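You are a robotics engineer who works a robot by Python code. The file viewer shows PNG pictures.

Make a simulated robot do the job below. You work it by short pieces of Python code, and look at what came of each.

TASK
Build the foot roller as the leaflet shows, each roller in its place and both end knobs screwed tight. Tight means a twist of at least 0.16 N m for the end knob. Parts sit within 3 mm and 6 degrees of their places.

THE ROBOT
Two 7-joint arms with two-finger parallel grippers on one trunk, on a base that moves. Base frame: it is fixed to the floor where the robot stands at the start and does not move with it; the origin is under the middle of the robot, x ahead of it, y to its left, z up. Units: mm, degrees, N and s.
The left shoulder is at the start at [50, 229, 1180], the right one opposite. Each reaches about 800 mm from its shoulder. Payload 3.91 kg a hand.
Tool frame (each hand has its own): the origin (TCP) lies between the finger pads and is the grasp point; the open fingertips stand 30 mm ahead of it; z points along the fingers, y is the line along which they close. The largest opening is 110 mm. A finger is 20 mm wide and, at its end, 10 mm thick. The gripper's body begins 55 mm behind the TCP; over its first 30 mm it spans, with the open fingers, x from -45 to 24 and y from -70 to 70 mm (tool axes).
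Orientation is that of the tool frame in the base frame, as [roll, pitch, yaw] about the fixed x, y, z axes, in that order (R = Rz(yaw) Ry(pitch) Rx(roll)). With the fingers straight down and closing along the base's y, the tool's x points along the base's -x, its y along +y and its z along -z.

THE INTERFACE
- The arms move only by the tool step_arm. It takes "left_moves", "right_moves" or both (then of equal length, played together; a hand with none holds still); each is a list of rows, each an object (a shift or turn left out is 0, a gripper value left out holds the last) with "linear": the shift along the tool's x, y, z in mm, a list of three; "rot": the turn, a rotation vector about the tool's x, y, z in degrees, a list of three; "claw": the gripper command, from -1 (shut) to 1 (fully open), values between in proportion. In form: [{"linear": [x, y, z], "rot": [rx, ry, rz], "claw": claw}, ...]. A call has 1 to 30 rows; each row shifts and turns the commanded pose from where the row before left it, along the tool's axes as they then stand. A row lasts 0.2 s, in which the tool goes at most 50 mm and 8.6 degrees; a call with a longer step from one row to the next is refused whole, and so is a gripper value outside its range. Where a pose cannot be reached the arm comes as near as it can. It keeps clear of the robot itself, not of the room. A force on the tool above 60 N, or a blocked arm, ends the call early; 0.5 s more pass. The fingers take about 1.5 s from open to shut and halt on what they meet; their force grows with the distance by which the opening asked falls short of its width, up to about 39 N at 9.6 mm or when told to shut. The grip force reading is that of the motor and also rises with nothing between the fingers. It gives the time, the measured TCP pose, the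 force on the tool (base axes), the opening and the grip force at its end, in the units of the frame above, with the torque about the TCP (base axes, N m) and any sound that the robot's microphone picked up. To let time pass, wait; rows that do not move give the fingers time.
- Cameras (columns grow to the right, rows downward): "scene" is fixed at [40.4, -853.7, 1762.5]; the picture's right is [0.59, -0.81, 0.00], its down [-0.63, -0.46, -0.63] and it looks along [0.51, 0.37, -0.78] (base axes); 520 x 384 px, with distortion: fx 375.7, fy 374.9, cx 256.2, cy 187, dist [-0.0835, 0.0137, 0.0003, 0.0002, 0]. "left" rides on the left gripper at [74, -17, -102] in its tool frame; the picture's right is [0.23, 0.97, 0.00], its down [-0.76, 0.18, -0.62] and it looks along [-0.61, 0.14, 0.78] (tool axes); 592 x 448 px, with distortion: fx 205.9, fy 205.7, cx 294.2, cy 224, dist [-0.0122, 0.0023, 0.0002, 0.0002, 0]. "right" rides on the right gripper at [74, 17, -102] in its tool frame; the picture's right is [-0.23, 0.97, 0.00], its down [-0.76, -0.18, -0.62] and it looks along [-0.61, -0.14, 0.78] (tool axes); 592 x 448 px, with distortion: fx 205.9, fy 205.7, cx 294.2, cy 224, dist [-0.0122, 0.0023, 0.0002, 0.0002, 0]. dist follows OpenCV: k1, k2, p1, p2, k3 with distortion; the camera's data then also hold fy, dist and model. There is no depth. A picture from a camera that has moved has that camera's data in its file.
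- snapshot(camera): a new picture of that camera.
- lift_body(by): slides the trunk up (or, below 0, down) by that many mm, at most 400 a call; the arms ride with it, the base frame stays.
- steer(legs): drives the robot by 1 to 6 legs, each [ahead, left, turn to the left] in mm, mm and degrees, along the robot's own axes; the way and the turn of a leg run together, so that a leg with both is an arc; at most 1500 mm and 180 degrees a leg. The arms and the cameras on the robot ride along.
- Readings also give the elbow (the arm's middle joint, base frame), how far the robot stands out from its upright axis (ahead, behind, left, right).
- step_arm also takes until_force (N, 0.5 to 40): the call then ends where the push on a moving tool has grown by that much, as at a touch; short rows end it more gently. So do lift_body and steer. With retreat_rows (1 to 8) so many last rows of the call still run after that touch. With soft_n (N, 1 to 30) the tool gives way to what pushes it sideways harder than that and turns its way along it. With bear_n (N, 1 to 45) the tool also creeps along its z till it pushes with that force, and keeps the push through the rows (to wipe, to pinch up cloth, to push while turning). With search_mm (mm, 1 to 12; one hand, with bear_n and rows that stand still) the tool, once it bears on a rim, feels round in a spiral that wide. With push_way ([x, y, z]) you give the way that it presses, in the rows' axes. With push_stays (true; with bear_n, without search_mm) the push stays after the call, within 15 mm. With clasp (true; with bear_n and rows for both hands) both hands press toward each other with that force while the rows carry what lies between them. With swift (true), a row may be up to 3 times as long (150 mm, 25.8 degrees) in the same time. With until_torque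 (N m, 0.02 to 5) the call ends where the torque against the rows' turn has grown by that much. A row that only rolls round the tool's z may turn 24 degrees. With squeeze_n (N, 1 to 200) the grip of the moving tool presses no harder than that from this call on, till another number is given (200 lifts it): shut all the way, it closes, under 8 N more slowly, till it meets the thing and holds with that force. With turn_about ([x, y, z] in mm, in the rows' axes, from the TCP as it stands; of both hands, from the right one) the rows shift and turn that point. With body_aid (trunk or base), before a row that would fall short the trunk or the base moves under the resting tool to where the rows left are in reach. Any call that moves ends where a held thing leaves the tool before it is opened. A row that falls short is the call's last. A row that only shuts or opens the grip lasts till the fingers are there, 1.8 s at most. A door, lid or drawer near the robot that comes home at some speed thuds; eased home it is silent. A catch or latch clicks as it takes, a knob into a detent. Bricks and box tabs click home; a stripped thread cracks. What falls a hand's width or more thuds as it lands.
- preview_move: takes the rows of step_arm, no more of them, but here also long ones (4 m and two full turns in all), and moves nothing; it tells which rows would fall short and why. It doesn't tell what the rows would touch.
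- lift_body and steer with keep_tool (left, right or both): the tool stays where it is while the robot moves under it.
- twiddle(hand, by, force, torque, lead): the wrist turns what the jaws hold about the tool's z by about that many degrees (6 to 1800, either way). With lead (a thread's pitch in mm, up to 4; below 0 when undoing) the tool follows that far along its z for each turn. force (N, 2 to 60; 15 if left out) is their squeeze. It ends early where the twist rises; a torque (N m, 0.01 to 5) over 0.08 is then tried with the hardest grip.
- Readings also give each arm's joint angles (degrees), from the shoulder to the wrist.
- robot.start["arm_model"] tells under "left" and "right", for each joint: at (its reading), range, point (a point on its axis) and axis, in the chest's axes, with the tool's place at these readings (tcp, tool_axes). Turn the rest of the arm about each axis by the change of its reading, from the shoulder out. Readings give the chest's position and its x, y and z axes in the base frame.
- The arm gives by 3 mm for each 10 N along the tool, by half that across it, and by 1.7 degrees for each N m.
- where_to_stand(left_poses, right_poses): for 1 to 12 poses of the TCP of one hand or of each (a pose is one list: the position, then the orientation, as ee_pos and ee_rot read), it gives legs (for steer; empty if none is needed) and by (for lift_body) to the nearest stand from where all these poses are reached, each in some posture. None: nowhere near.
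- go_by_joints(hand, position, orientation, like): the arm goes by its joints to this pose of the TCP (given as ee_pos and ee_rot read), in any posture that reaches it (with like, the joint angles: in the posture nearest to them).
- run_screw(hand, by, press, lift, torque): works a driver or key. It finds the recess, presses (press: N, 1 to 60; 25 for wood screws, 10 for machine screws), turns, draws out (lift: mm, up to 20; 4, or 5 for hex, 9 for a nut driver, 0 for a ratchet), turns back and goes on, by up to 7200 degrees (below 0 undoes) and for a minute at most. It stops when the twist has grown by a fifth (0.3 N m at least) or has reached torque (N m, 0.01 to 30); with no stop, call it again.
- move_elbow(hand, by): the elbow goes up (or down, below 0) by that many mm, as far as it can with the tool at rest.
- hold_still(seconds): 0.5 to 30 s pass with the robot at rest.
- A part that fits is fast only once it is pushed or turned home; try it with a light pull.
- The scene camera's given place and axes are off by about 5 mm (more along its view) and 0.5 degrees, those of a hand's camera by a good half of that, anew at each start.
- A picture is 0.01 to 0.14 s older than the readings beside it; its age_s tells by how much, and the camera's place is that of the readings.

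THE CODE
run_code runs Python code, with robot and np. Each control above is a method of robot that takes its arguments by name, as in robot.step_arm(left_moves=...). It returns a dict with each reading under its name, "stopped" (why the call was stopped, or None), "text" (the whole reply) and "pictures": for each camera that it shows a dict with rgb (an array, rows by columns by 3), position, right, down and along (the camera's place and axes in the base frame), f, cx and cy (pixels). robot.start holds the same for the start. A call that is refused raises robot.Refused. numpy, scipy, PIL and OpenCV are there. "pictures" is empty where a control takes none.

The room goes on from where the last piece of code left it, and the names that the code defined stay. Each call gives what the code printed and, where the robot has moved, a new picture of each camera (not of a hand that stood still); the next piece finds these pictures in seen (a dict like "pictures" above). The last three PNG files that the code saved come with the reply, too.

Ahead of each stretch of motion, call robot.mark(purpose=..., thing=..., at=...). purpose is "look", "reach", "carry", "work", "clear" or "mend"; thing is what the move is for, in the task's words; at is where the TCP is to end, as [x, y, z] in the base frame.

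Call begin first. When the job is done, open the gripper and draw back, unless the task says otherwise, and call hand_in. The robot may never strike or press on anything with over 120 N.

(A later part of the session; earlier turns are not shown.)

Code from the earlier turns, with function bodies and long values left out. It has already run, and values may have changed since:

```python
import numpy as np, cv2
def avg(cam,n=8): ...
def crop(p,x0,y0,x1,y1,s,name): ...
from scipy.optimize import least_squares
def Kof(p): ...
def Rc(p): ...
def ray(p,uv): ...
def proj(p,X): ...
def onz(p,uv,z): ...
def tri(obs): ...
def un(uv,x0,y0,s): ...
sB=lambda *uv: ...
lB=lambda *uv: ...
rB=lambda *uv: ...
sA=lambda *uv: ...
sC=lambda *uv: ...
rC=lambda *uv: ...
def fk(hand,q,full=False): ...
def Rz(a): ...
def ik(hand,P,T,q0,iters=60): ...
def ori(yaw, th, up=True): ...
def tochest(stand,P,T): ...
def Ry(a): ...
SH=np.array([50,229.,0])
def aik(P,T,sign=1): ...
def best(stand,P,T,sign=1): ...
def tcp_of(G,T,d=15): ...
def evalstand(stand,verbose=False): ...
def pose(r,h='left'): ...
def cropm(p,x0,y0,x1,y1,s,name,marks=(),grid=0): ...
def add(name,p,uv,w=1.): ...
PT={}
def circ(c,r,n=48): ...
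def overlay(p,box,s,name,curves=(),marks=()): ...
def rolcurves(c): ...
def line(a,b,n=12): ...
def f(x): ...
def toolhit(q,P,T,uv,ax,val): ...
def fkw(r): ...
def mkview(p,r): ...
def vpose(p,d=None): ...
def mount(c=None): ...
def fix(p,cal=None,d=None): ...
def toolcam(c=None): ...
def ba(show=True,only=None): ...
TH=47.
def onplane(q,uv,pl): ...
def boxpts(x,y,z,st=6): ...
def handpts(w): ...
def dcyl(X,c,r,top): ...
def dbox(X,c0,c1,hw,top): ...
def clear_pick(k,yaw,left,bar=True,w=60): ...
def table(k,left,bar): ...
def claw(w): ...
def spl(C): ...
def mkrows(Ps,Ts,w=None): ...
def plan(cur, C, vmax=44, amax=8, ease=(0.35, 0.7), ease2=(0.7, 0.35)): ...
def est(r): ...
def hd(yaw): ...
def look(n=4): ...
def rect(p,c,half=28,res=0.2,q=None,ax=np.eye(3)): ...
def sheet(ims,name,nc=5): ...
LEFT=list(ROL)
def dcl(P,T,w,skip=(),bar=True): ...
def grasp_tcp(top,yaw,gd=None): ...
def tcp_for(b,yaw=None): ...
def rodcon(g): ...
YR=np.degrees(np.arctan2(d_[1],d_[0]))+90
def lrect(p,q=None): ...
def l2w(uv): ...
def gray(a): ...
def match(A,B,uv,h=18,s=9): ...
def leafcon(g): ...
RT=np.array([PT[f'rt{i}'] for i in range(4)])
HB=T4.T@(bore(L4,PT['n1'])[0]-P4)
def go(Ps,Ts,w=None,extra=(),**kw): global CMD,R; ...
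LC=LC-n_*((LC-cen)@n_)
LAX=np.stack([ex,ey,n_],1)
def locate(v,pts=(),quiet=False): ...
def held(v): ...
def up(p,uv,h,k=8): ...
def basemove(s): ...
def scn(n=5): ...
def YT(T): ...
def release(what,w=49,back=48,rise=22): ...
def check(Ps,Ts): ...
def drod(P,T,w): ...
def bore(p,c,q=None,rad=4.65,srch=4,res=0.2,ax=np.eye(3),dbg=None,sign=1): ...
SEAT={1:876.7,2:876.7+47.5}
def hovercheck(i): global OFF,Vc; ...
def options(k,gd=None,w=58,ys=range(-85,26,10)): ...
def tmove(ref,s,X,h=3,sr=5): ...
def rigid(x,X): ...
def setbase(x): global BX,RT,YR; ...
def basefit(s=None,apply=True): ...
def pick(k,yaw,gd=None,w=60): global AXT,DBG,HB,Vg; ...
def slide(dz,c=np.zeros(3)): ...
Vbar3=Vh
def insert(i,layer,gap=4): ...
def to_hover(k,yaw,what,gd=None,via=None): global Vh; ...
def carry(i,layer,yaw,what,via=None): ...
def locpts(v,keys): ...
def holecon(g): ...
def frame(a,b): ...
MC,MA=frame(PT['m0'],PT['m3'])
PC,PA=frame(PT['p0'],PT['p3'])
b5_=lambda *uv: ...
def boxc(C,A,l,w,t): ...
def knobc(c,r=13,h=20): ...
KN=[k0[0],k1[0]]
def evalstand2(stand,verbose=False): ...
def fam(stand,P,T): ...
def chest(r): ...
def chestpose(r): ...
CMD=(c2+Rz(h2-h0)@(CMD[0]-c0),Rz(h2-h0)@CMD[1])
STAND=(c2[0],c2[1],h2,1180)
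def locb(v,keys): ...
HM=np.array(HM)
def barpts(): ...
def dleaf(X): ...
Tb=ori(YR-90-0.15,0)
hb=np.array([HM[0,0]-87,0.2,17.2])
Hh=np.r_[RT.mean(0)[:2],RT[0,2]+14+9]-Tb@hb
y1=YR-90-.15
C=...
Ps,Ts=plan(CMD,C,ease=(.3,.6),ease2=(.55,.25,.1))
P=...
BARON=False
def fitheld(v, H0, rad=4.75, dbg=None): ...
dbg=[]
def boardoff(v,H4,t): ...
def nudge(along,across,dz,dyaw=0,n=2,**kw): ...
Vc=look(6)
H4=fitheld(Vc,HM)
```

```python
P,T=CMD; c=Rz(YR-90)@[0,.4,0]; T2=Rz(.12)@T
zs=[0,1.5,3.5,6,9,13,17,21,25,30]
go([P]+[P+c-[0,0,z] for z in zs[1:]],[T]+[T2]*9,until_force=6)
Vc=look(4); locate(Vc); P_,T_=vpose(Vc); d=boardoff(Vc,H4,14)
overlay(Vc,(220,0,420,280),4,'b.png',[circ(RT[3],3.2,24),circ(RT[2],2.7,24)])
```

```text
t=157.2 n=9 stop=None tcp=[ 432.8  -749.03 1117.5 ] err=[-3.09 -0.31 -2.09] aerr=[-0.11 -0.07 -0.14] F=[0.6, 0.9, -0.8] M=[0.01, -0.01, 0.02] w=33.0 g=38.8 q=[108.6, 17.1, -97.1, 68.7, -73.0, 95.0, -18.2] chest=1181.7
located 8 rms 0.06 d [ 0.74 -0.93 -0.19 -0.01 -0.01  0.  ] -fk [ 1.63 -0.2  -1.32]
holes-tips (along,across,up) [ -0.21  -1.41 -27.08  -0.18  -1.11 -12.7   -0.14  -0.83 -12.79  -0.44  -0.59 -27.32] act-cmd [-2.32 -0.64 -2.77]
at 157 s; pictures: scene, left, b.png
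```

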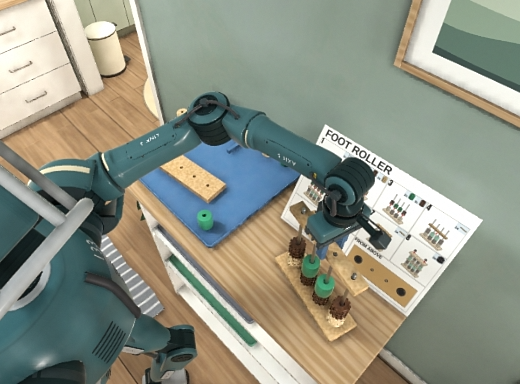

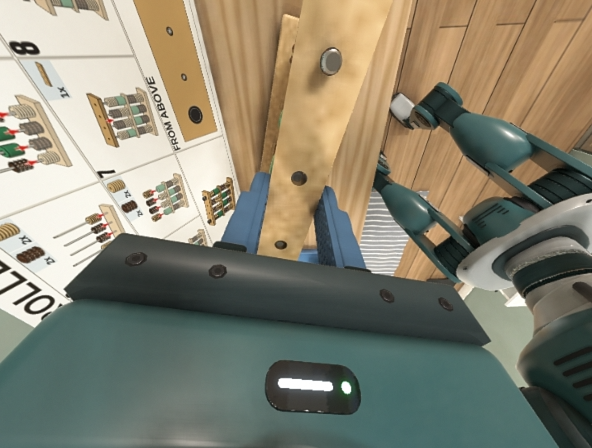

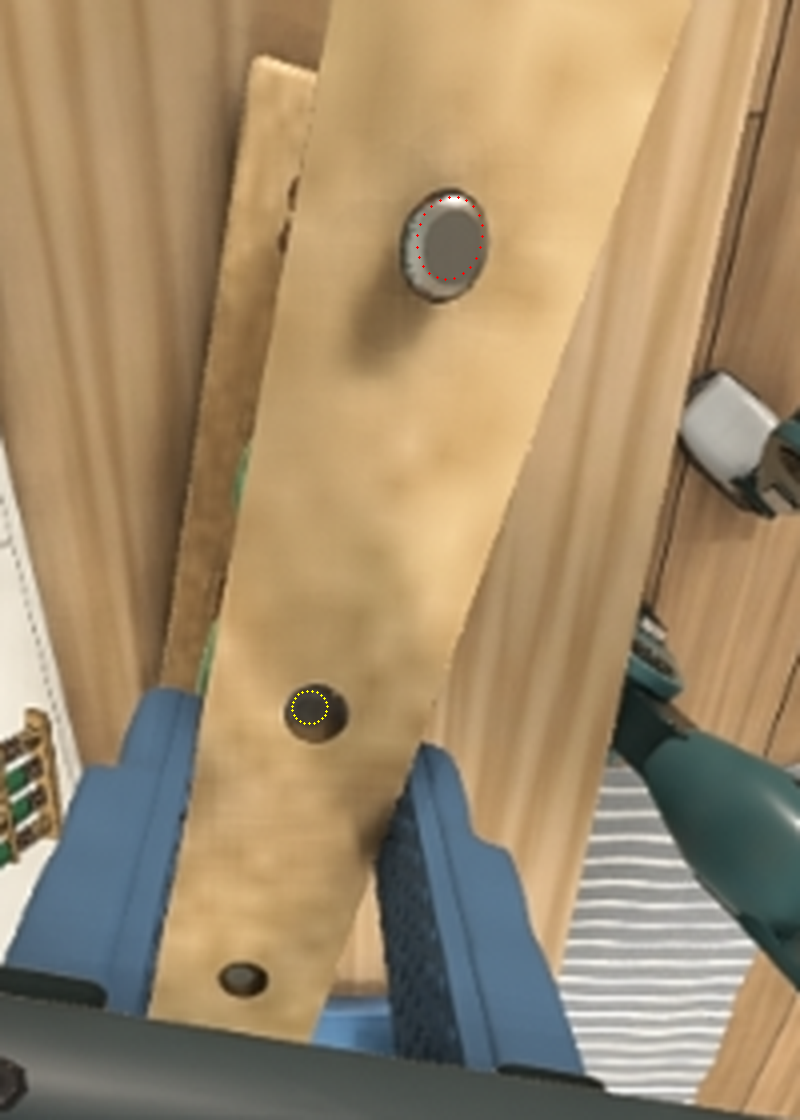

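```python
P,T=CMD; c=Rz(YR-90)@[.2,.9,0]; dz=P_[2]-(RT[1,2]-55+5)
zs=np.r_[np.linspace(0,dz-8,7)[1:],dz-3,dz]
go([P]+[P+c*min(1,z/20)-[0,0,z] for z in zs],[T]*9,until_force=5)
Vc=look(3); print(vpose(Vc)[0], 'bar bottom',(vpose(Vc)[0]+vpose(Vc)[1]@(H4[1]+[0,0,14]))[2])
overlay(scn(4),(265,165,400,350),6,'b.png')
```

```text
t=160.4 n=8 stop=None tcp=[ 431.76 -749.87 1047.73] err=[-4.86 -0.59 -3.28] aerr=[ 0.06 -0.09 -0.18] F=[0.1, 0.6, -0.1] M=[0.01, 0.0, 0.04] w=33.0 g=39.0 q=[103.0, 18.3, -100.8, 72.9, -76.3, 87.5, -16.3] chest=1182.3
[ 432.13 -749.54 1047.63] bar bottom 1016.3039820925168
at 160 s; pictures: scene, left, b.png
```

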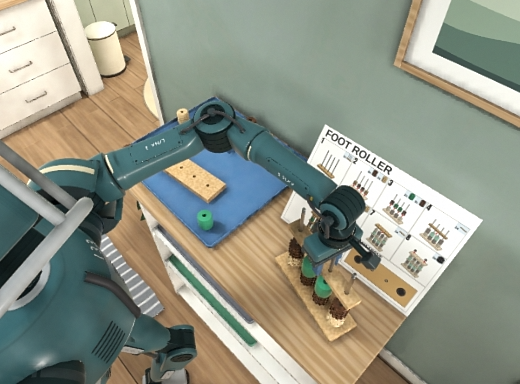

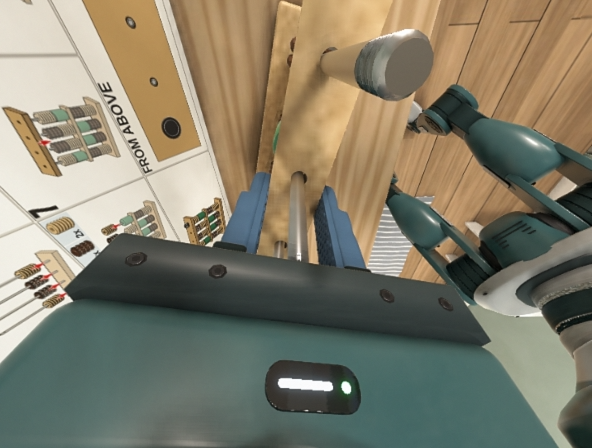

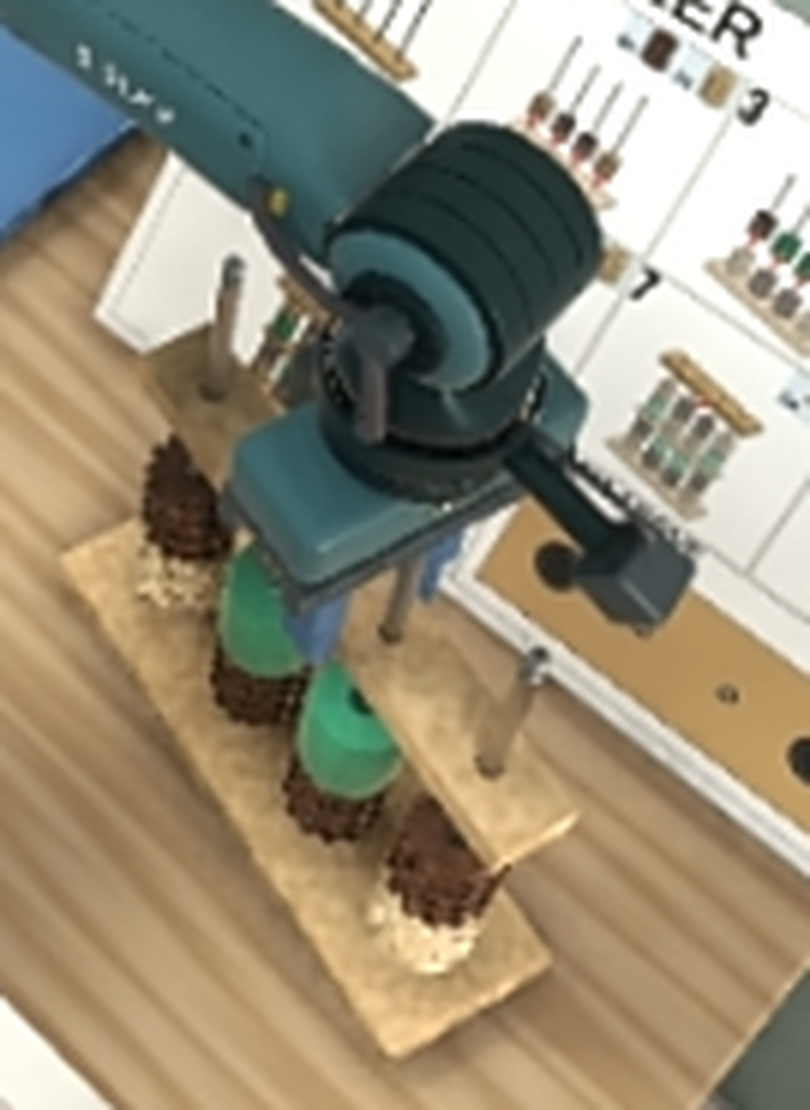

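```python
P,T=CMD; E=P+[0,0,45]
robot.mark(purpose='clear',thing='middle bar',at=[float(a) for a in E])
go([E],[T],extra=[{'claw':claw(62)}]+mkrows([P+(E-P)*a for a in(0,.2,.6,1)],[T]*4))
Vb=look(4); s7=scn(5); basefit(s7)
zb=876.7+95+14; A=Rz(YR-90); c=np.r_[RT.mean(0)[:2],zb]
overlay(s7,(265,195,375,350),7,'b.png',boxc(c,A,115,16.7,14))
overlay(Vb,(180,0,460,280),4,'a.png',boxc(c,A,115,16.7,14)[:1])
```

```text
t=162.1 n=4 stop=None tcp=[ 432.45 -749.24 1093.06] err=[-4.18  0.03 -2.95] aerr=[-0.02 -0.09 -0.02] F=[0.7, -1.0, 0.3] M=[0.01, 0.0, -0.01] w=62.1 g=0.0 q=[106.7, 17.7, -98.6, 70.5, -74.0, 92.2, -17.4] chest=1182.3
moves (-2.0,3.7|0.96) (-2.2,4.0|0.98) (-1.0,3.8|0.86) (-2.2,3.2|0.92) (-1.8,4.2|0.94) (-2.3,4.5|0.90)
base [-2.07  3.89 -0.01]
at 162 s; pictures: scene, left, b.png, a.png
```

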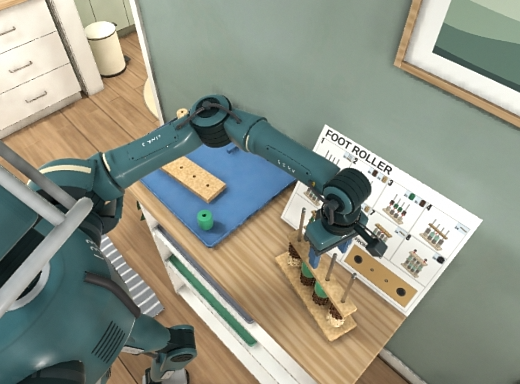

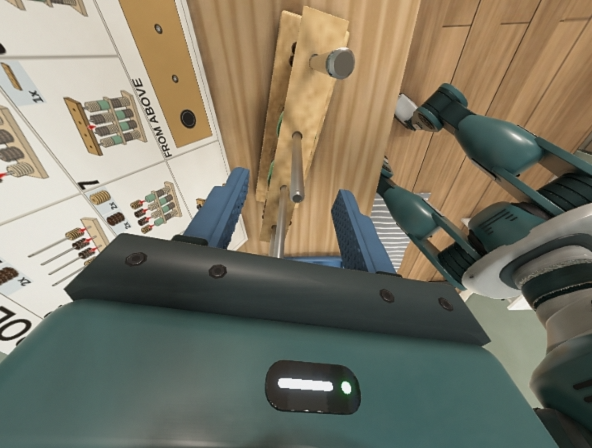

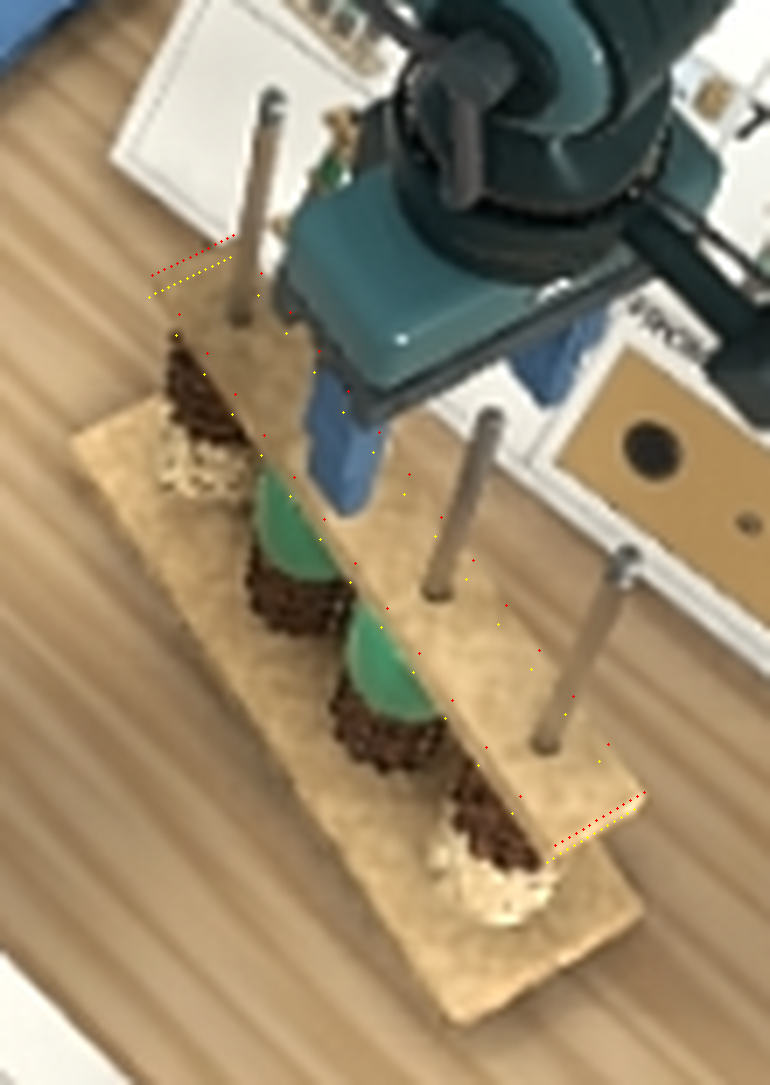

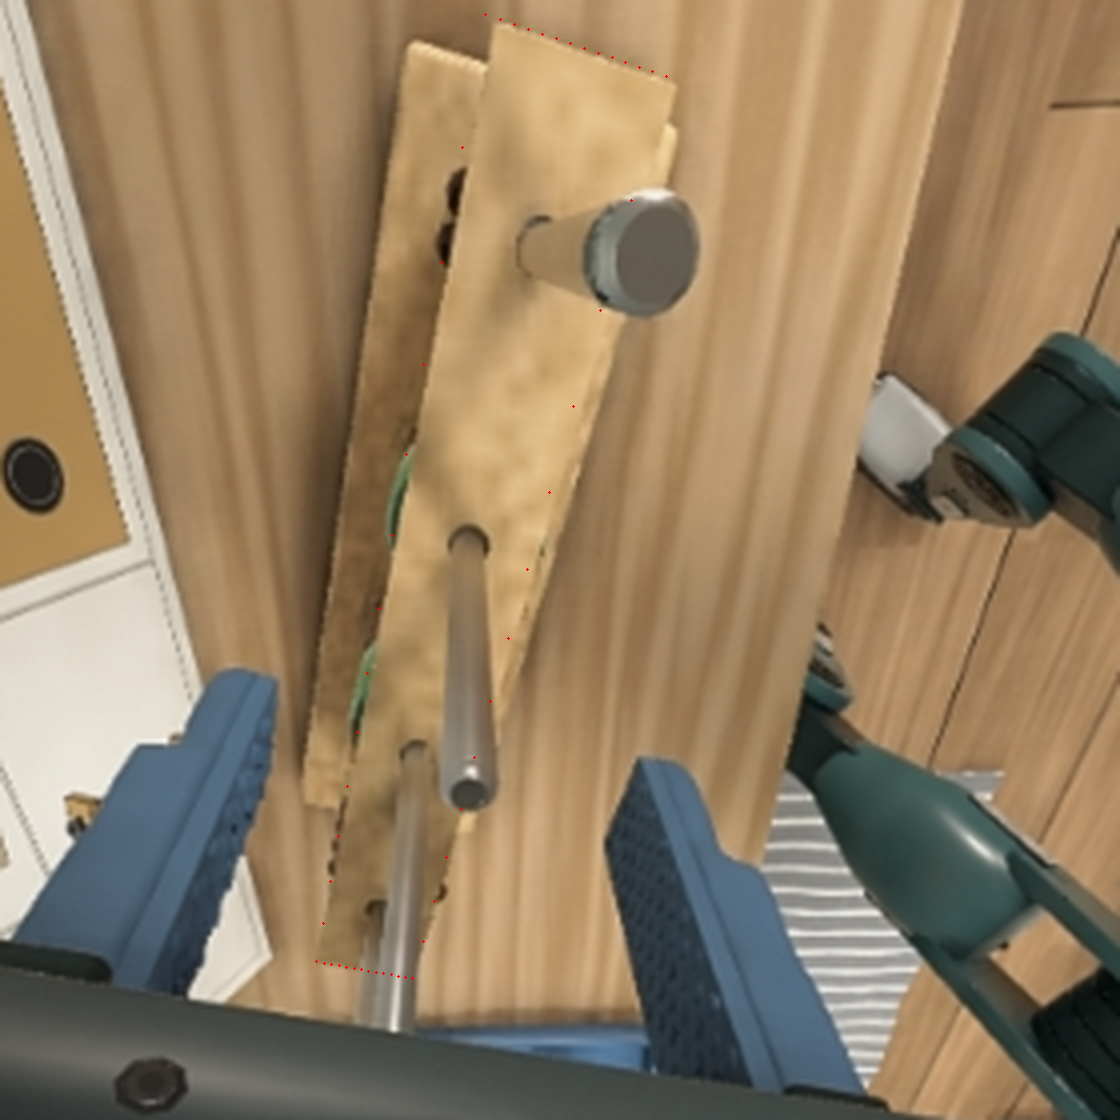

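```python
SEAT[3]=984.7; SEAT[4]=SEAT[3]+47.2
options('g1',ys=range(-125,-70,10))
yaw=-108; P,T=CMD; y0=YR-90; u=hd(YR+90); Gp=grasp_tcp(PT['g1'],yaw); H=Gp+[0,0,52]-14*hd(yaw)
C=[[*P,y0,0],[*(P+40*u+[0,0,25]),y0,0],[*(P+130*u+[0,0,40]),y0,0],[505,-520,1120,-112,10],[475,-400,1030,yaw,38],[*(H+[4,10,35]),yaw,TH],[*H,yaw,TH]]
Ps,Ts=plan(CMD,C,ease=(.5,)); print(len(Ps),min(dcl(P,T,62,bar=False)[0] for P,T in zip(Ps,Ts)),[round(drod(P,T,62)) for P,T in zip(Ps,Ts)],min(dleaf(P+handpts(62)@T.T) for P,T in zip(Ps,Ts)))
check(Ps+[Gp],Ts+[Ts[-1]])
robot.mark(purpose='reach',thing='green roller (layer 3)',at=[float(a) for a in Gp])
go(Ps,Ts,62); Vh=look(3)
s6=scn(6); basefit(s6); overlay(s6,(265,195,375,350),7,'b.png',boxc(np.r_[RT.mean(0)[:2],984.5],Rz(YR-90),115,16.7,14))
```

```text
g1 -125:33plate/25 -115:33plate/20 -105:35plate/15 -95:38plate/11 -85:35plate/6 -75:33plate/1
14 23.7 [26, 27, 27, 26, 37, 70, 104, 129, 156, 191, 222, 247, 255, 252] 142.8975951307729
t=165.2 n=13 stop=None tcp=[ 435.42 -363.11  958.19] err=[-2.81  0.33 -1.4 ] aerr=[ 0.18  0.05 -0.  ] F=[-0.8, 0.0, 0.1] M=[-0.01, 0.03, -0.05] w=62.1 g=0.1 q=[105.6, 121.8, -119.2, 126.6, -62.2, 59.7, -70.2] chest=1182.3
moves (-2.0,3.7|0.97) (-2.7,3.9|0.97) (-1.1,3.8|0.87) (-2.0,3.1|0.93) (-2.0,3.9|0.95) (-2.3,4.5|0.91)
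base [-2.13  3.83  0.02]
at 165 s; pictures: scene, left, b.png
```

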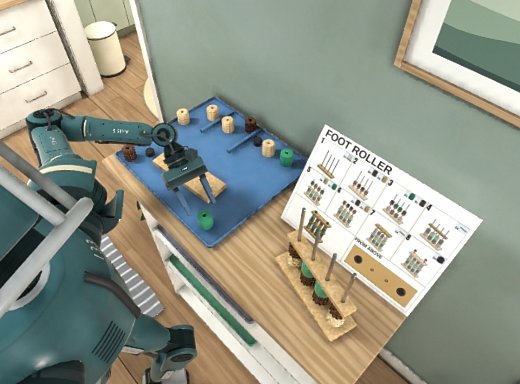

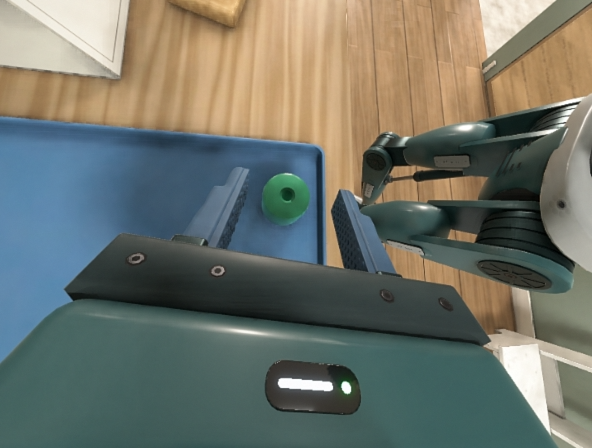

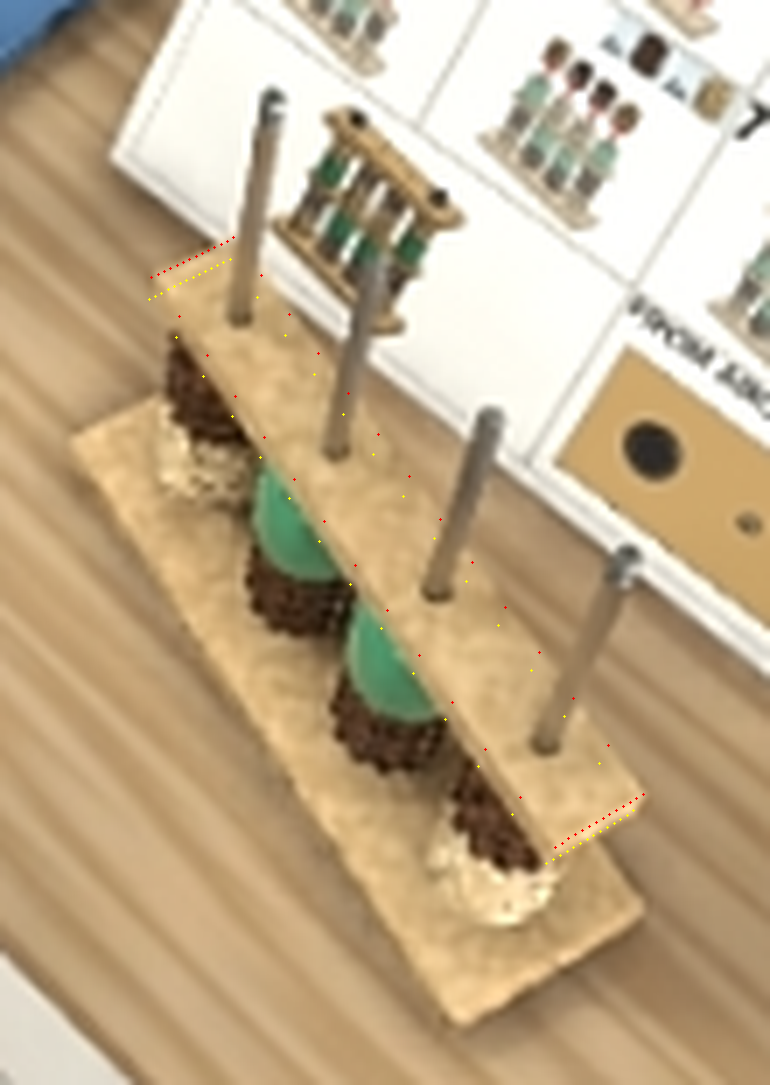

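```python
CMD=(CMD[0]+[-2.3,0,-1.2],CMD[1]); RH=44.7
def carry(i,layer,yaw,what,via=None,ypas=None):
    P,T=CMD; Hh=tcp_for(RT[i]+[0,0,RH+11]); pas=tcp_for(RT[0]+[0,0,RH+30]); u=(RT[0]-RT[3])/np.linalg.norm(RT[0]-RT[3])
    mid=via or [[P[0]*.6+pas[0]*.4-15,P[1]*.7+pas[1]*.3,1130,(2*yaw+YR)/3,TH]]
    C=[[*P,yaw,TH],[*(P+[0,0,80]),yaw,TH],*mid,[*(pas+80*u-10*hd(YR)+[0,0,8]),YR if ypas is None else ypas,TH]]
    if i>=1: C+=[[*(np.r_[Hh[:2],pas[2]+4]+u*(28+8*i)-5*hd(YR)),YR,TH]]
    C+=[[*(Hh+u*7+[0,0,10]),YR,TH],[*Hh,YR,TH]]
    Ps,Ts=plan(CMD,C,ease2=(.6,.25,.08))
    Bd=np.array([(1-t)*(a+Ta@HB)+t*(b+Tb@HB) for a,b,Ta,Tb in zip(Ps[:-1],Ps[1:],Ts[:-1],Ts[1:]) for t in(0,.25,.5,.75)])
    low=[b[2]-RH-RT[j,2] for b in Bd for j in range(4) if np.linalg.norm((b-RT[j])[:2])<36]
    cl=min(dcl(P,T,42,bar=BARON)[0] for P,T in zip(Ps[1:],Ts[1:])); lf=min(dleaf(P+handpts(42)@T.T) for P,T in zip(Ps,Ts)); print('over rods',round(min(low),1),'clear',cl,'leaflet',round(lf)); assert min(low)>9 and lf>45
    E=tcp_for([*RT[i,:2],SEAT[layer]+RH]); check(Ps+[(Hh+E)/2,E],Ts+[Ts[-1]]*2)
    robot.mark(purpose='carry',thing=what,at=[float(a) for a in E])
    go(Ps,Ts); hovercheck(i)
pick('g1',-108)
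carry(0,3,-108,'green roller onto rod 1 (layer 3)',via=[[490,-470,1120,-92,TH]],ypas=-52)
```

```text
seen [-1.78 -0.17 -0.28] 4.46 0.34
clear (np.float64(34.2), 'plate')
t=167.6 n=6 stop=None tcp=[ 431.57 -376.03  906.05] err=[-1.44  0.81 -1.27] aerr=[ 0.12  0.   -0.12] F=[-0.2, 0.6, 0.2] M=[-0.01, 0.01, 0.01] w=40.3 g=38.6 q=[105.3, 116.6, -130.9, 123.5, -63.4, 49.0, -75.7] chest=1182.3
HB [11.68  0.15  7.62] [296.49 192.77] 4.55 0.68 moved [-1.93 -0.61  0.  ]
over rods 11.6 clear 48.3 leaflet 177
t=171.3 n=17 stop=None tcp=[ 463.75 -655.7  1164.16] err=[ 0.79 -1.73 -0.88] aerr=[-0.03  0.01 -0.01] F=[-0.4, -0.1, -1.2] M=[-0.01, 0.01, -0.01] w=40.3 g=38.5 q=[113.4, 39.0, -93.9, 117.3, -115.7, 97.2, 94.8] chest=1179.6
located 29 rms 0.05 d [ 0.06  0.12  0.06  0.   -0.01  0.08] -fk [-0.71  0.87 -0.07]
slip [-0.13  0.09 -0.14] OFF [ 0.06 -0.85 54.67] cmd-act [-0.26  0.86  1.03] tilt [-0.12  0.04]
at 171 s; pictures: scene, left, a.png
```

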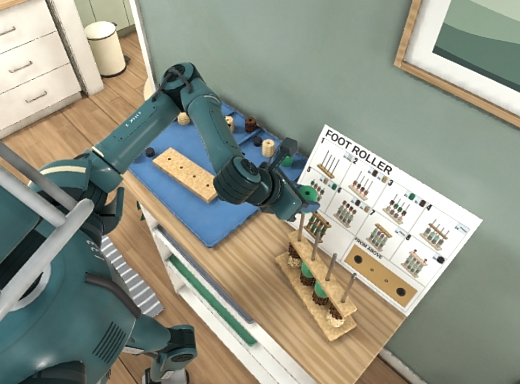

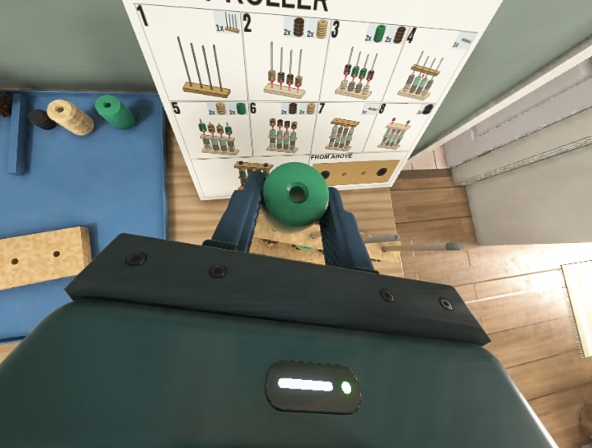

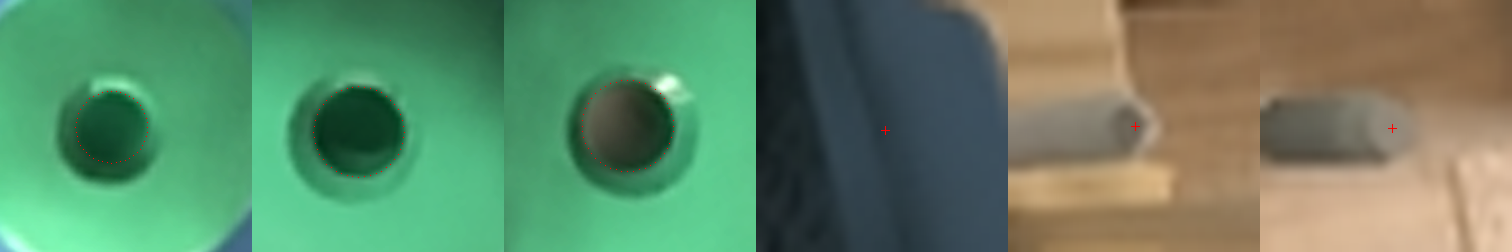

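```python
insert(0,3,gap=3)
RIB=[[MC+MA@[a,-24,0],MC+MA@[a,118,0]] for a in(-69,67)]
def dcl(P,T,w,skip=(),bar=True):
    X=P+handpts(w)@T.T; d={j:dcyl(X,PT[j],21.5,912) for j in LEFT if j not in skip}
    if PLON: d['plate']=dbox(X,PC-125*PA[:,0],PC+125*PA[:,0],39.5,881)
    for i in KLEFT: d[f'k{i}']=dcyl(X,KN[i],14,886)
    for i in (0,1): d[f'rib{i}']=dbox(X,*RIB[i],5,877.5)
    j=min(d,key=d.get); return round(d[j],1),j
PLON=True; KLEFT=[0,1]
for k in('n2','n3','n4','n5','b6','g4','b5'): options(k,ys=range(-75,36,10))
overlay(Vbar3,(20,0,440,230),3,'b.png',[line([*a[:2],877.3],[*b[:2],877.3]) for a,b in RIB])
```

```text
t=173.1 n=7 stop=None tcp=[ 463.77 -652.9  1132.32] err=[ 0.76  0.56 -2.72] aerr=[-0.03  0.   -0.04] F=[0.1, -0.9, -1.5] M=[-0.02, 0.0, 0.02] w=40.3 g=39.1 q=[110.1, 39.8, -96.0, 119.8, -119.7, 95.9, 97.6] chest=1179.6
t=174.9 n=7 stop=None tcp=[ 463.77 -654.7  1029.86] err=[ 0.63 -0.81 -0.22] aerr=[-0.07  0.02 -0.07] F=[-0.5, 0.9, 0.6] M=[-0.03, -0.02, -0.01] w=40.3 g=39.2 q=[99.0, 38.9, -105.1, 121.6, -134.6, 90.7, 106.8] chest=1185.1
n2 -75:20b6/57 -65:18k1/67 -55:13k1/66 -45:10k1/60 -35:6k1/55 -25:5k1/38 -15:5k1/27 -5:4k1/24 5:4k1/23 15:3g4/24 25:-1g4/26 35:-1g4/30
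n3 -75:-0n4/-99 -65:4n4/38 -55:9n4/52 -45:9n4/50 -35:13n4/50 -25:13rib0/48 -15:11rib0/44 -5:10rib0/39 5:11rib0/29 15:12rib0/28 25:14rib0/34 35:13b6/35
n4 -75:0n5/-99 -65:0n5/-99 -55:0n5/-99 -45:2rib0/35 -35:2n5/50 -25:0n5/52 -15:1n5/46 -5:2rib0/43 5:2rib0/44 15:2rib0/37 25:2rib0/38 35:1n3/43
n5 -75:53n4/-99 -65:59rib0/-99 -55:53rib0/31 -45:49rib0/44 -35:46rib0/39 -25:46rib0/38 -15:46rib0/36 -5:47rib0/36 5:44rib0/34 15:43n4/31 25:42n4/27 35:43n4/29
b6 -75:0n3/-99 -65:0n3/24 -55:0n3/43 -45:0n3/55 -35:0n3/62 -25:0n3/55 -15:2rib1/54 -5:2rib1/40 5:4rib1/33 15:7rib1/33 25:10rib1/31 35:7n2/33
g4 -75:0n2/60 -65:0n2/69 -55:4n2/65 -45:-1n2/59 -35:-2n2/45 -25:-0n2/32 -15:4n2/26 -5:6n2/24 5:7n2/25 15:8n2/27 25:8n2/29 35:10n2/32
b5 -75:21k0/24 -65:27k0/23 -55:32k0/22 -45:38k0/20 -35:42k0/19 -25:37k0/17 -15:31k0/20 -5:26k0/25 5:20k0/20 15:15k0/16 25:12k0/13 35:11k0/11
at 175 s; pictures: scene, left, b.png
```

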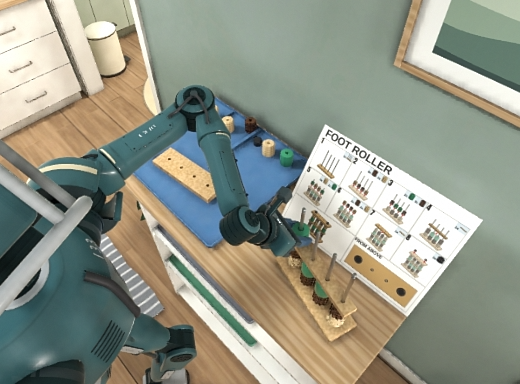

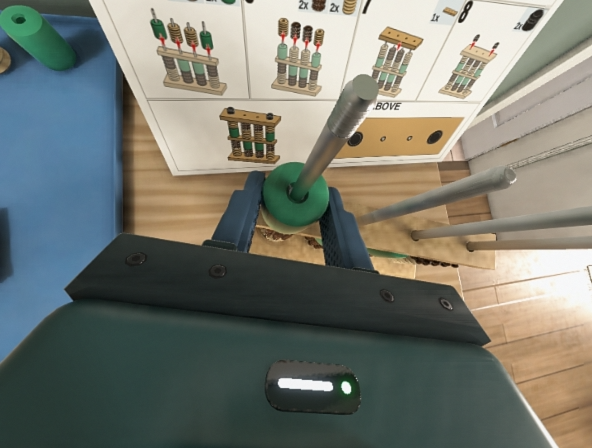

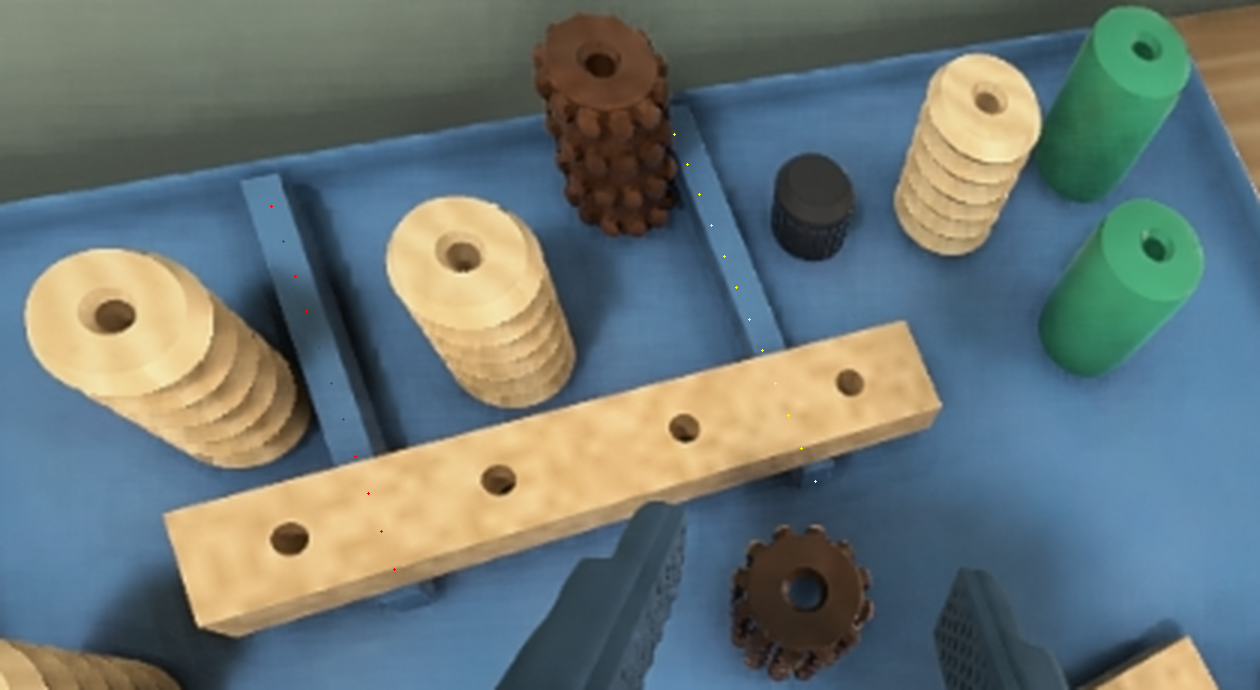

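```python
RIB=[[MC+MA@[a,-24,0],MC+MA@[a,128,0]] for a in(-68.5,68.5)]
def to_hover(k,yaw,what,gd=None,via=None):
    global Vh
    P,T=CMD; Gp=grasp_tcp(PT[k],yaw,gd); H=Gp+[0,0,52]-14*hd(yaw); zt=max(1000,min(P[2],1060))
    m=P-25*hd(YR)+[0,0,max(5,zt-P[2])]+[25,55,0]
    mid=[[m[0]*.6+H[0]*.4,max(-500,m[1]*.5+H[1]*.5),zt,(YR+yaw)/2,TH]] if via is None else via
    C=[[*P,YR,TH],[*m,YR,TH],*mid,[*(H+[0,0,45]-(15 if via is None else 0)*hd(yaw)),yaw,TH],[*H,yaw,TH]]
    Ps,Ts=plan(CMD,C,ease=(.5,)); cl=min(dcl(P,T,62)[0] for P,T in zip(Ps,Ts)); cr=min(dwork(P,T,62) for P,T in zip(Ps[1:],Ts[1:])); lf=min(dleaf(P+handpts(62)@T.T) for P,T in zip(Ps,Ts))
    print('clear',cl,'work',round(cr,1),'leaflet',round(lf)); assert cl>12 and cr>12 and lf>40
    check(Ps+[Gp],Ts+[Ts[-1]])
    robot.mark(purpose='reach',thing=what,at=[float(a) for a in Gp])
    go(Ps,Ts,62); Vh=look(3)
    s=scn(6); basefit(s); overlay(s,(265,195,375,350),6,'b.png',[],list(RT))
def dwork(P,T,w):
    X=P+np.vstack([handpts(w),boxpts((55,100),(-35,5),(-130,-88))])@T.T
    return min(min(dcyl(X,RT[i],4,RT[i,2]),dcyl(X,RT[i],21,WTOP)) for i in range(4))
WTOP=1032
release('green roller (layer 3, rod 1)',49)
to_hover('n2',-60,'natural roller (layer 3)')
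pick('n2',-60)
carry(1,3,-60,'natural roller onto rod 2 (layer 3)')
insert(1,3)
```

```text
t=176.4 n=4 stop=None tcp=[ 419.6  -634.61 1049.89] err=[ 0.17 -0.56 -2.2 ] aerr=[-0.06 -0.05 -0.05] F=[0.1, 0.0, 0.3] M=[0.02, 0.01, 0.0] w=48.8 g=0.0 q=[100.4, 37.0, -101.9, 129.7, -130.5, 99.1, 112.3] chest=1185.1
clear 22.7 work 20.9 leaflet 98
t=179.5 n=13 stop=None tcp=[ 752.15 -345.1   957.45] err=[-1.33 -1.7  -2.04] aerr=[ 0.22 -0.03  0.13] F=[-0.3, -0.3, 0.0] M=[-0.04, 0.03, 0.0] w=62.2 g=0.1 q=[98.0, 89.2, -116.2, 75.8, -47.7, 35.4, -53.0] chest=1182.4
moves (-2.0,3.7|0.97) (-2.5,4.0|0.98) (-1.0,3.8|0.86) (-2.0,3.4|0.92) (-1.9,4.1|0.94) (-2.2,4.4|0.91)
base [-2.08  3.92 -0.  ]
seen [-2.12 -1.28 -0.18] 4.73 0.24
clear (np.float64(15.2), 'k1')
t=181.8 n=6 stop=None tcp=[ 759.17 -356.73  905.16] err=[-1.31 -1.21 -2.15] aerr=[ 0.14 -0.    0.16] F=[0.5, -0.3, 0.2] M=[-0.02, 0.02, 0.01] w=40.5 g=38.5 q=[87.9, 82.7, -117.5, 69.8, -29.5, 28.9, -67.8] chest=1182.4
HB [11.12  1.95  5.34] [299.28 196.17] 4.94 0.24 moved [-3.14 -1.19  0.  ]
bore fit doubtful
over rods 11.7 clear 22.8 leaflet 92
t=186.0 n=18 stop=None tcp=[ 440.43 -708.28 1147.17] err=[-0.09 -1.31 -2.28] aerr=[ 0.13  0.15 -0.01] F=[-0.4, 0.0, -0.6] M=[-0.01, 0.0, 0.02] w=40.5 g=38.3 q=[113.1, 28.0, -98.3, 109.4, -116.0, 94.4, 99.5] chest=1182.4
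located 21 rms 0.05 d [ 0.12 -0.37 -0.23 -0.01  0.   -0.  ] -fk [ 0.44  0.24 -0.43]
slip [0.02 0.09 0.03] OFF [-0.11 -1.44 52.99] cmd-act [0.12 1.33 2.67] tilt [ 0.07 -0.  ]
t=187.9 n=7 stop=None tcp=[ 439.6  -706.89 1117.43] err=[-0.98 -0.83 -2.02] aerr=[ 0.17  0.11 -0.1 ] F=[-0.3, 0.1, -1.2] M=[0.01, 0.02, -0.03] w=40.5 g=38.3 q=[110.2, 28.2, -100.3, 111.3, -119.4, 93.4, 102.3] chest=1182.5
t=189.4 n=6 stop=None tcp=[ 441.65 -706.2  1031.11] err=[ 1.12  0.53 -0.5 ] aerr=[ 0.15  0.05 -0.01] F=[-0.4, -1.1, -0.2] M=[0.0, 0.04, 0.0] w=40.5 g=39.2 q=[101.8, 27.2, -107.3, 112.5, -129.8, 89.5, 109.9] chest=1183.4
at 189 s; pictures: scene, left, b.png, a.png
```

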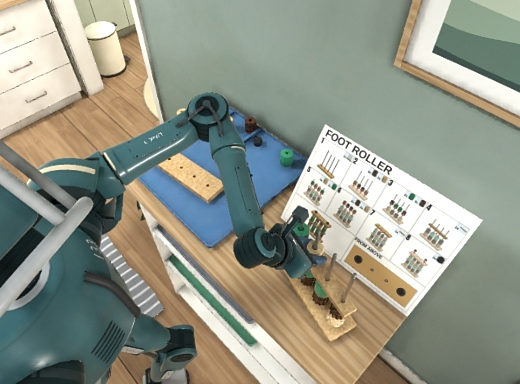

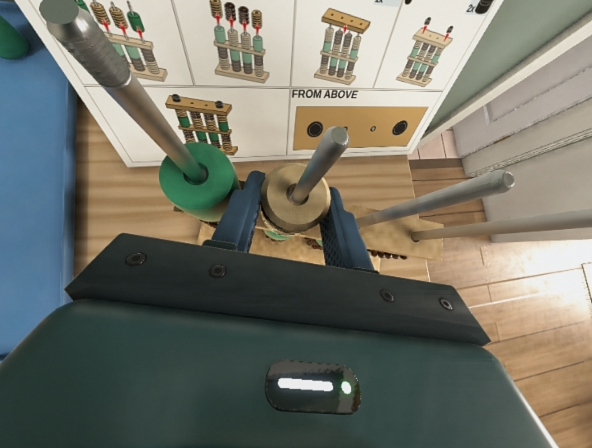

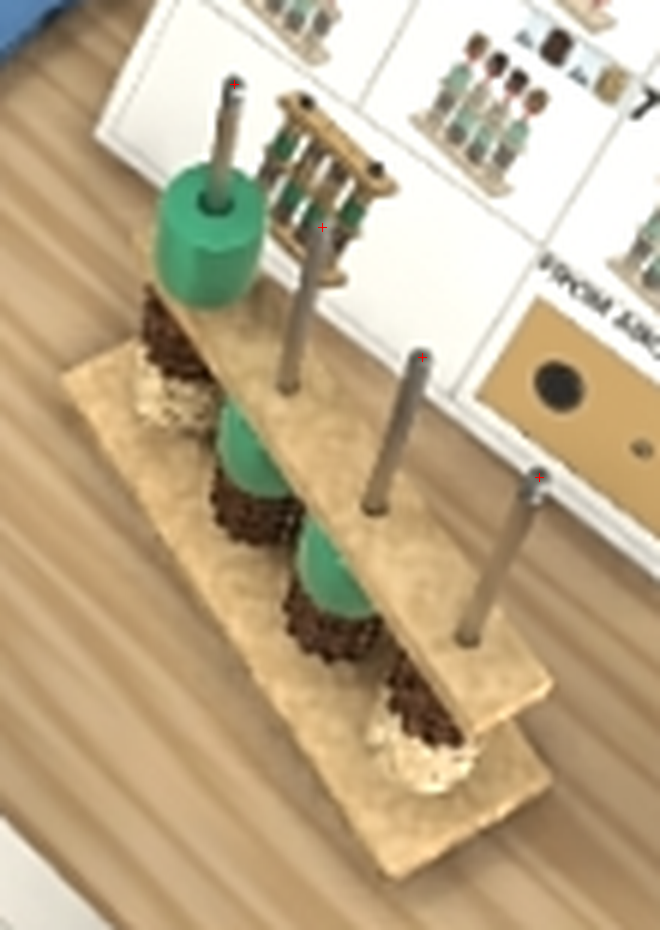

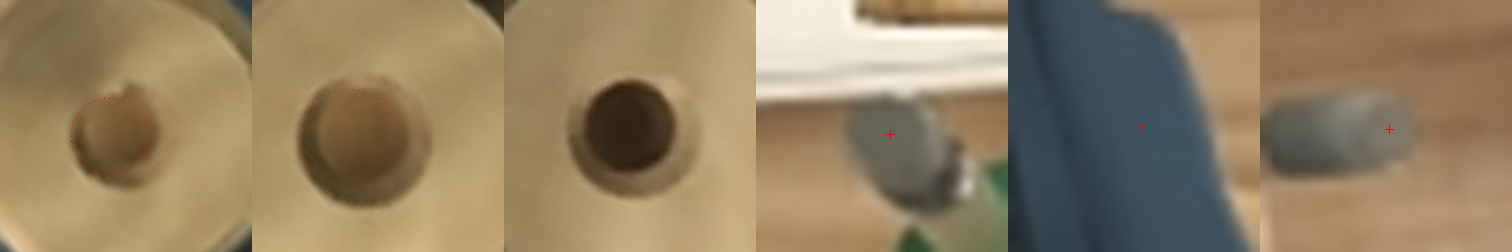

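```python
CMD=(CMD[0]+[-.4,-.5,-1.8],CMD[1])
release('natural roller (layer 3, rod 2)',47)
to_hover('n3',-37,'natural roller (layer 3)',gd=12)
pick('n3',-37,gd=12)
carry(2,3,-37,'natural roller onto rod 3 (layer 3)')
insert(2,3)
```

```text
t=191.1 n=4 stop=None tcp=[ 396.54 -688.75 1052.99] err=[ 0.11 -1.37  1.18] aerr=[0.13 0.06 0.01] F=[0.0, -0.6, -0.3] M=[-0.03, -0.02, 0.02] w=47.5 g=0.1 q=[104.3, 24.9, -104.7, 119.6, -125.4, 96.4, 115.5] chest=1184.7
clear 23.4 work 18.6 leaflet 140
Traceback (most recent call last):
  File "code72", line 4, in <module>
    to_hover('n3',-37,'natural roller (layer 3)',gd=12)
    ~~~~~~~~^^^^^^^^^^^^^^^^^^^^^^^^^^^^^^^^^^^^^^^^^^^
  File "code71", line 11, in to_hover
    check(Ps+[Gp],Ts+[Ts[-1]])
    ~~~~~^^^^^^^^^^^^^^^^^^^^^
  File "code37", line 26, in check
    assert 'every row is in reach' in t, t
           ^^^^^^^^^^^^^^^^^^^^^^^^^^^^
AssertionError: left hand would fall short: row 5, 6, 7, 8, 9, 10 (row 5: joint 4 at its end (1 is at the shoulder); short by 32.0 mm and 1.0 degrees; another posture of the arm reaches the last pose; with body_aid the robot looks for a place from which the rows are in reach)
at 191 s; pictures: scene, left
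```

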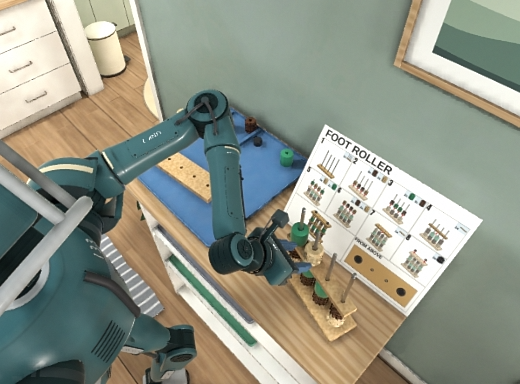

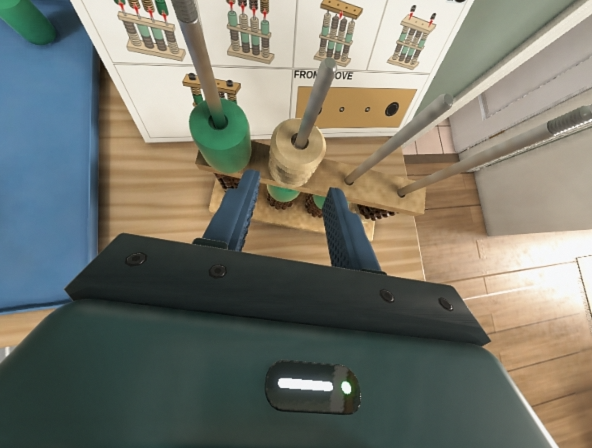

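```python
def wmin(Ps,Ts):
    Sh=np.array([STAND[0],STAND[1],1180])+Rz(STAND[2])@SH; return min(np.linalg.norm(P-190*T[:,2]-Sh) for P,T in zip(Ps,Ts))
def to_hover(k,yaw,what,gd=None,via=None):
    global Vh
    P,T=CMD; Gp=grasp_tcp(PT[k],yaw,gd); H=Gp+[0,0,52]-14*hd(yaw); zt=max(1000,min(P[2],1060)); u=hd(YR+90)
    e=np.r_[RT[0,:2],P[2]]-62*hd(YR)+70*u     # just past the end of the row
    pre=[[*(P+40*u-8*hd(YR)),YR,TH]] if (e-P)@u>110 else []
    mid=via or [[585,-500,zt,min(-42,(YR+yaw)/2),TH]]
    C=[[*P,YR,TH],*pre,[*e,YR-6,TH],*mid,[*(H+[0,0,45]-(15 if via is None else 0)*hd(yaw)),yaw,TH],[*H,yaw,TH]]
    Ps,Ts=plan(CMD,C,ease=(.5,)); cl=min(dcl(P,T,62)[0] for P,T in zip(Ps,Ts)); cr=min(dwork(P,T,62) for P,T in zip(Ps[1:],Ts[1:])); lf=min(dleaf(P+handpts(62)@T.T) for P,T in zip(Ps,Ts))
    print('clear',cl,'work',round(cr,1),'leaflet',round(lf),'wrist',round(wmin(Ps,Ts))); assert cl>12 and cr>12 and lf>40
    check(Ps+[Gp],Ts+[Ts[-1]])
    robot.mark(purpose='reach',thing=what,at=[float(a) for a in Gp])
    go(Ps,Ts,62); Vh=look(3)
    s=scn(6); basefit(s); overlay(s,(265,195,375,350),6,'b.png',[],list(RT))
to_hover('n3',-37,'natural roller (layer 3)',gd=12)
pick('n3',-37,gd=12)
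carry(2,3,-37,'natural roller onto rod 3 (layer 3)',via=[[660,-370,1130,-40,TH]],ypas=-32)
insert(2,3)
```

```text
clear 23.4 work 11.4 leaflet 92 wrist 254
Traceback (most recent call last):
  File "code73", line 17, in <module>
    to_hover('n3',-37,'natural roller (layer 3)',gd=12)
    ~~~~~~~~^^^^^^^^^^^^^^^^^^^^^^^^^^^^^^^^^^^^^^^^^^^
  File "code73", line 12, in to_hover
    print('clear',cl,'work',round(cr,1),'leaflet',round(lf),'wrist',round(wmin(Ps,Ts))); assert cl>12 and cr>12 and lf>40
                                                                                                ^^^^^^^^^^^^^^^^^^^^^^^^^
AssertionError
at 191 s; pictures: none, as the robot has not moved
```

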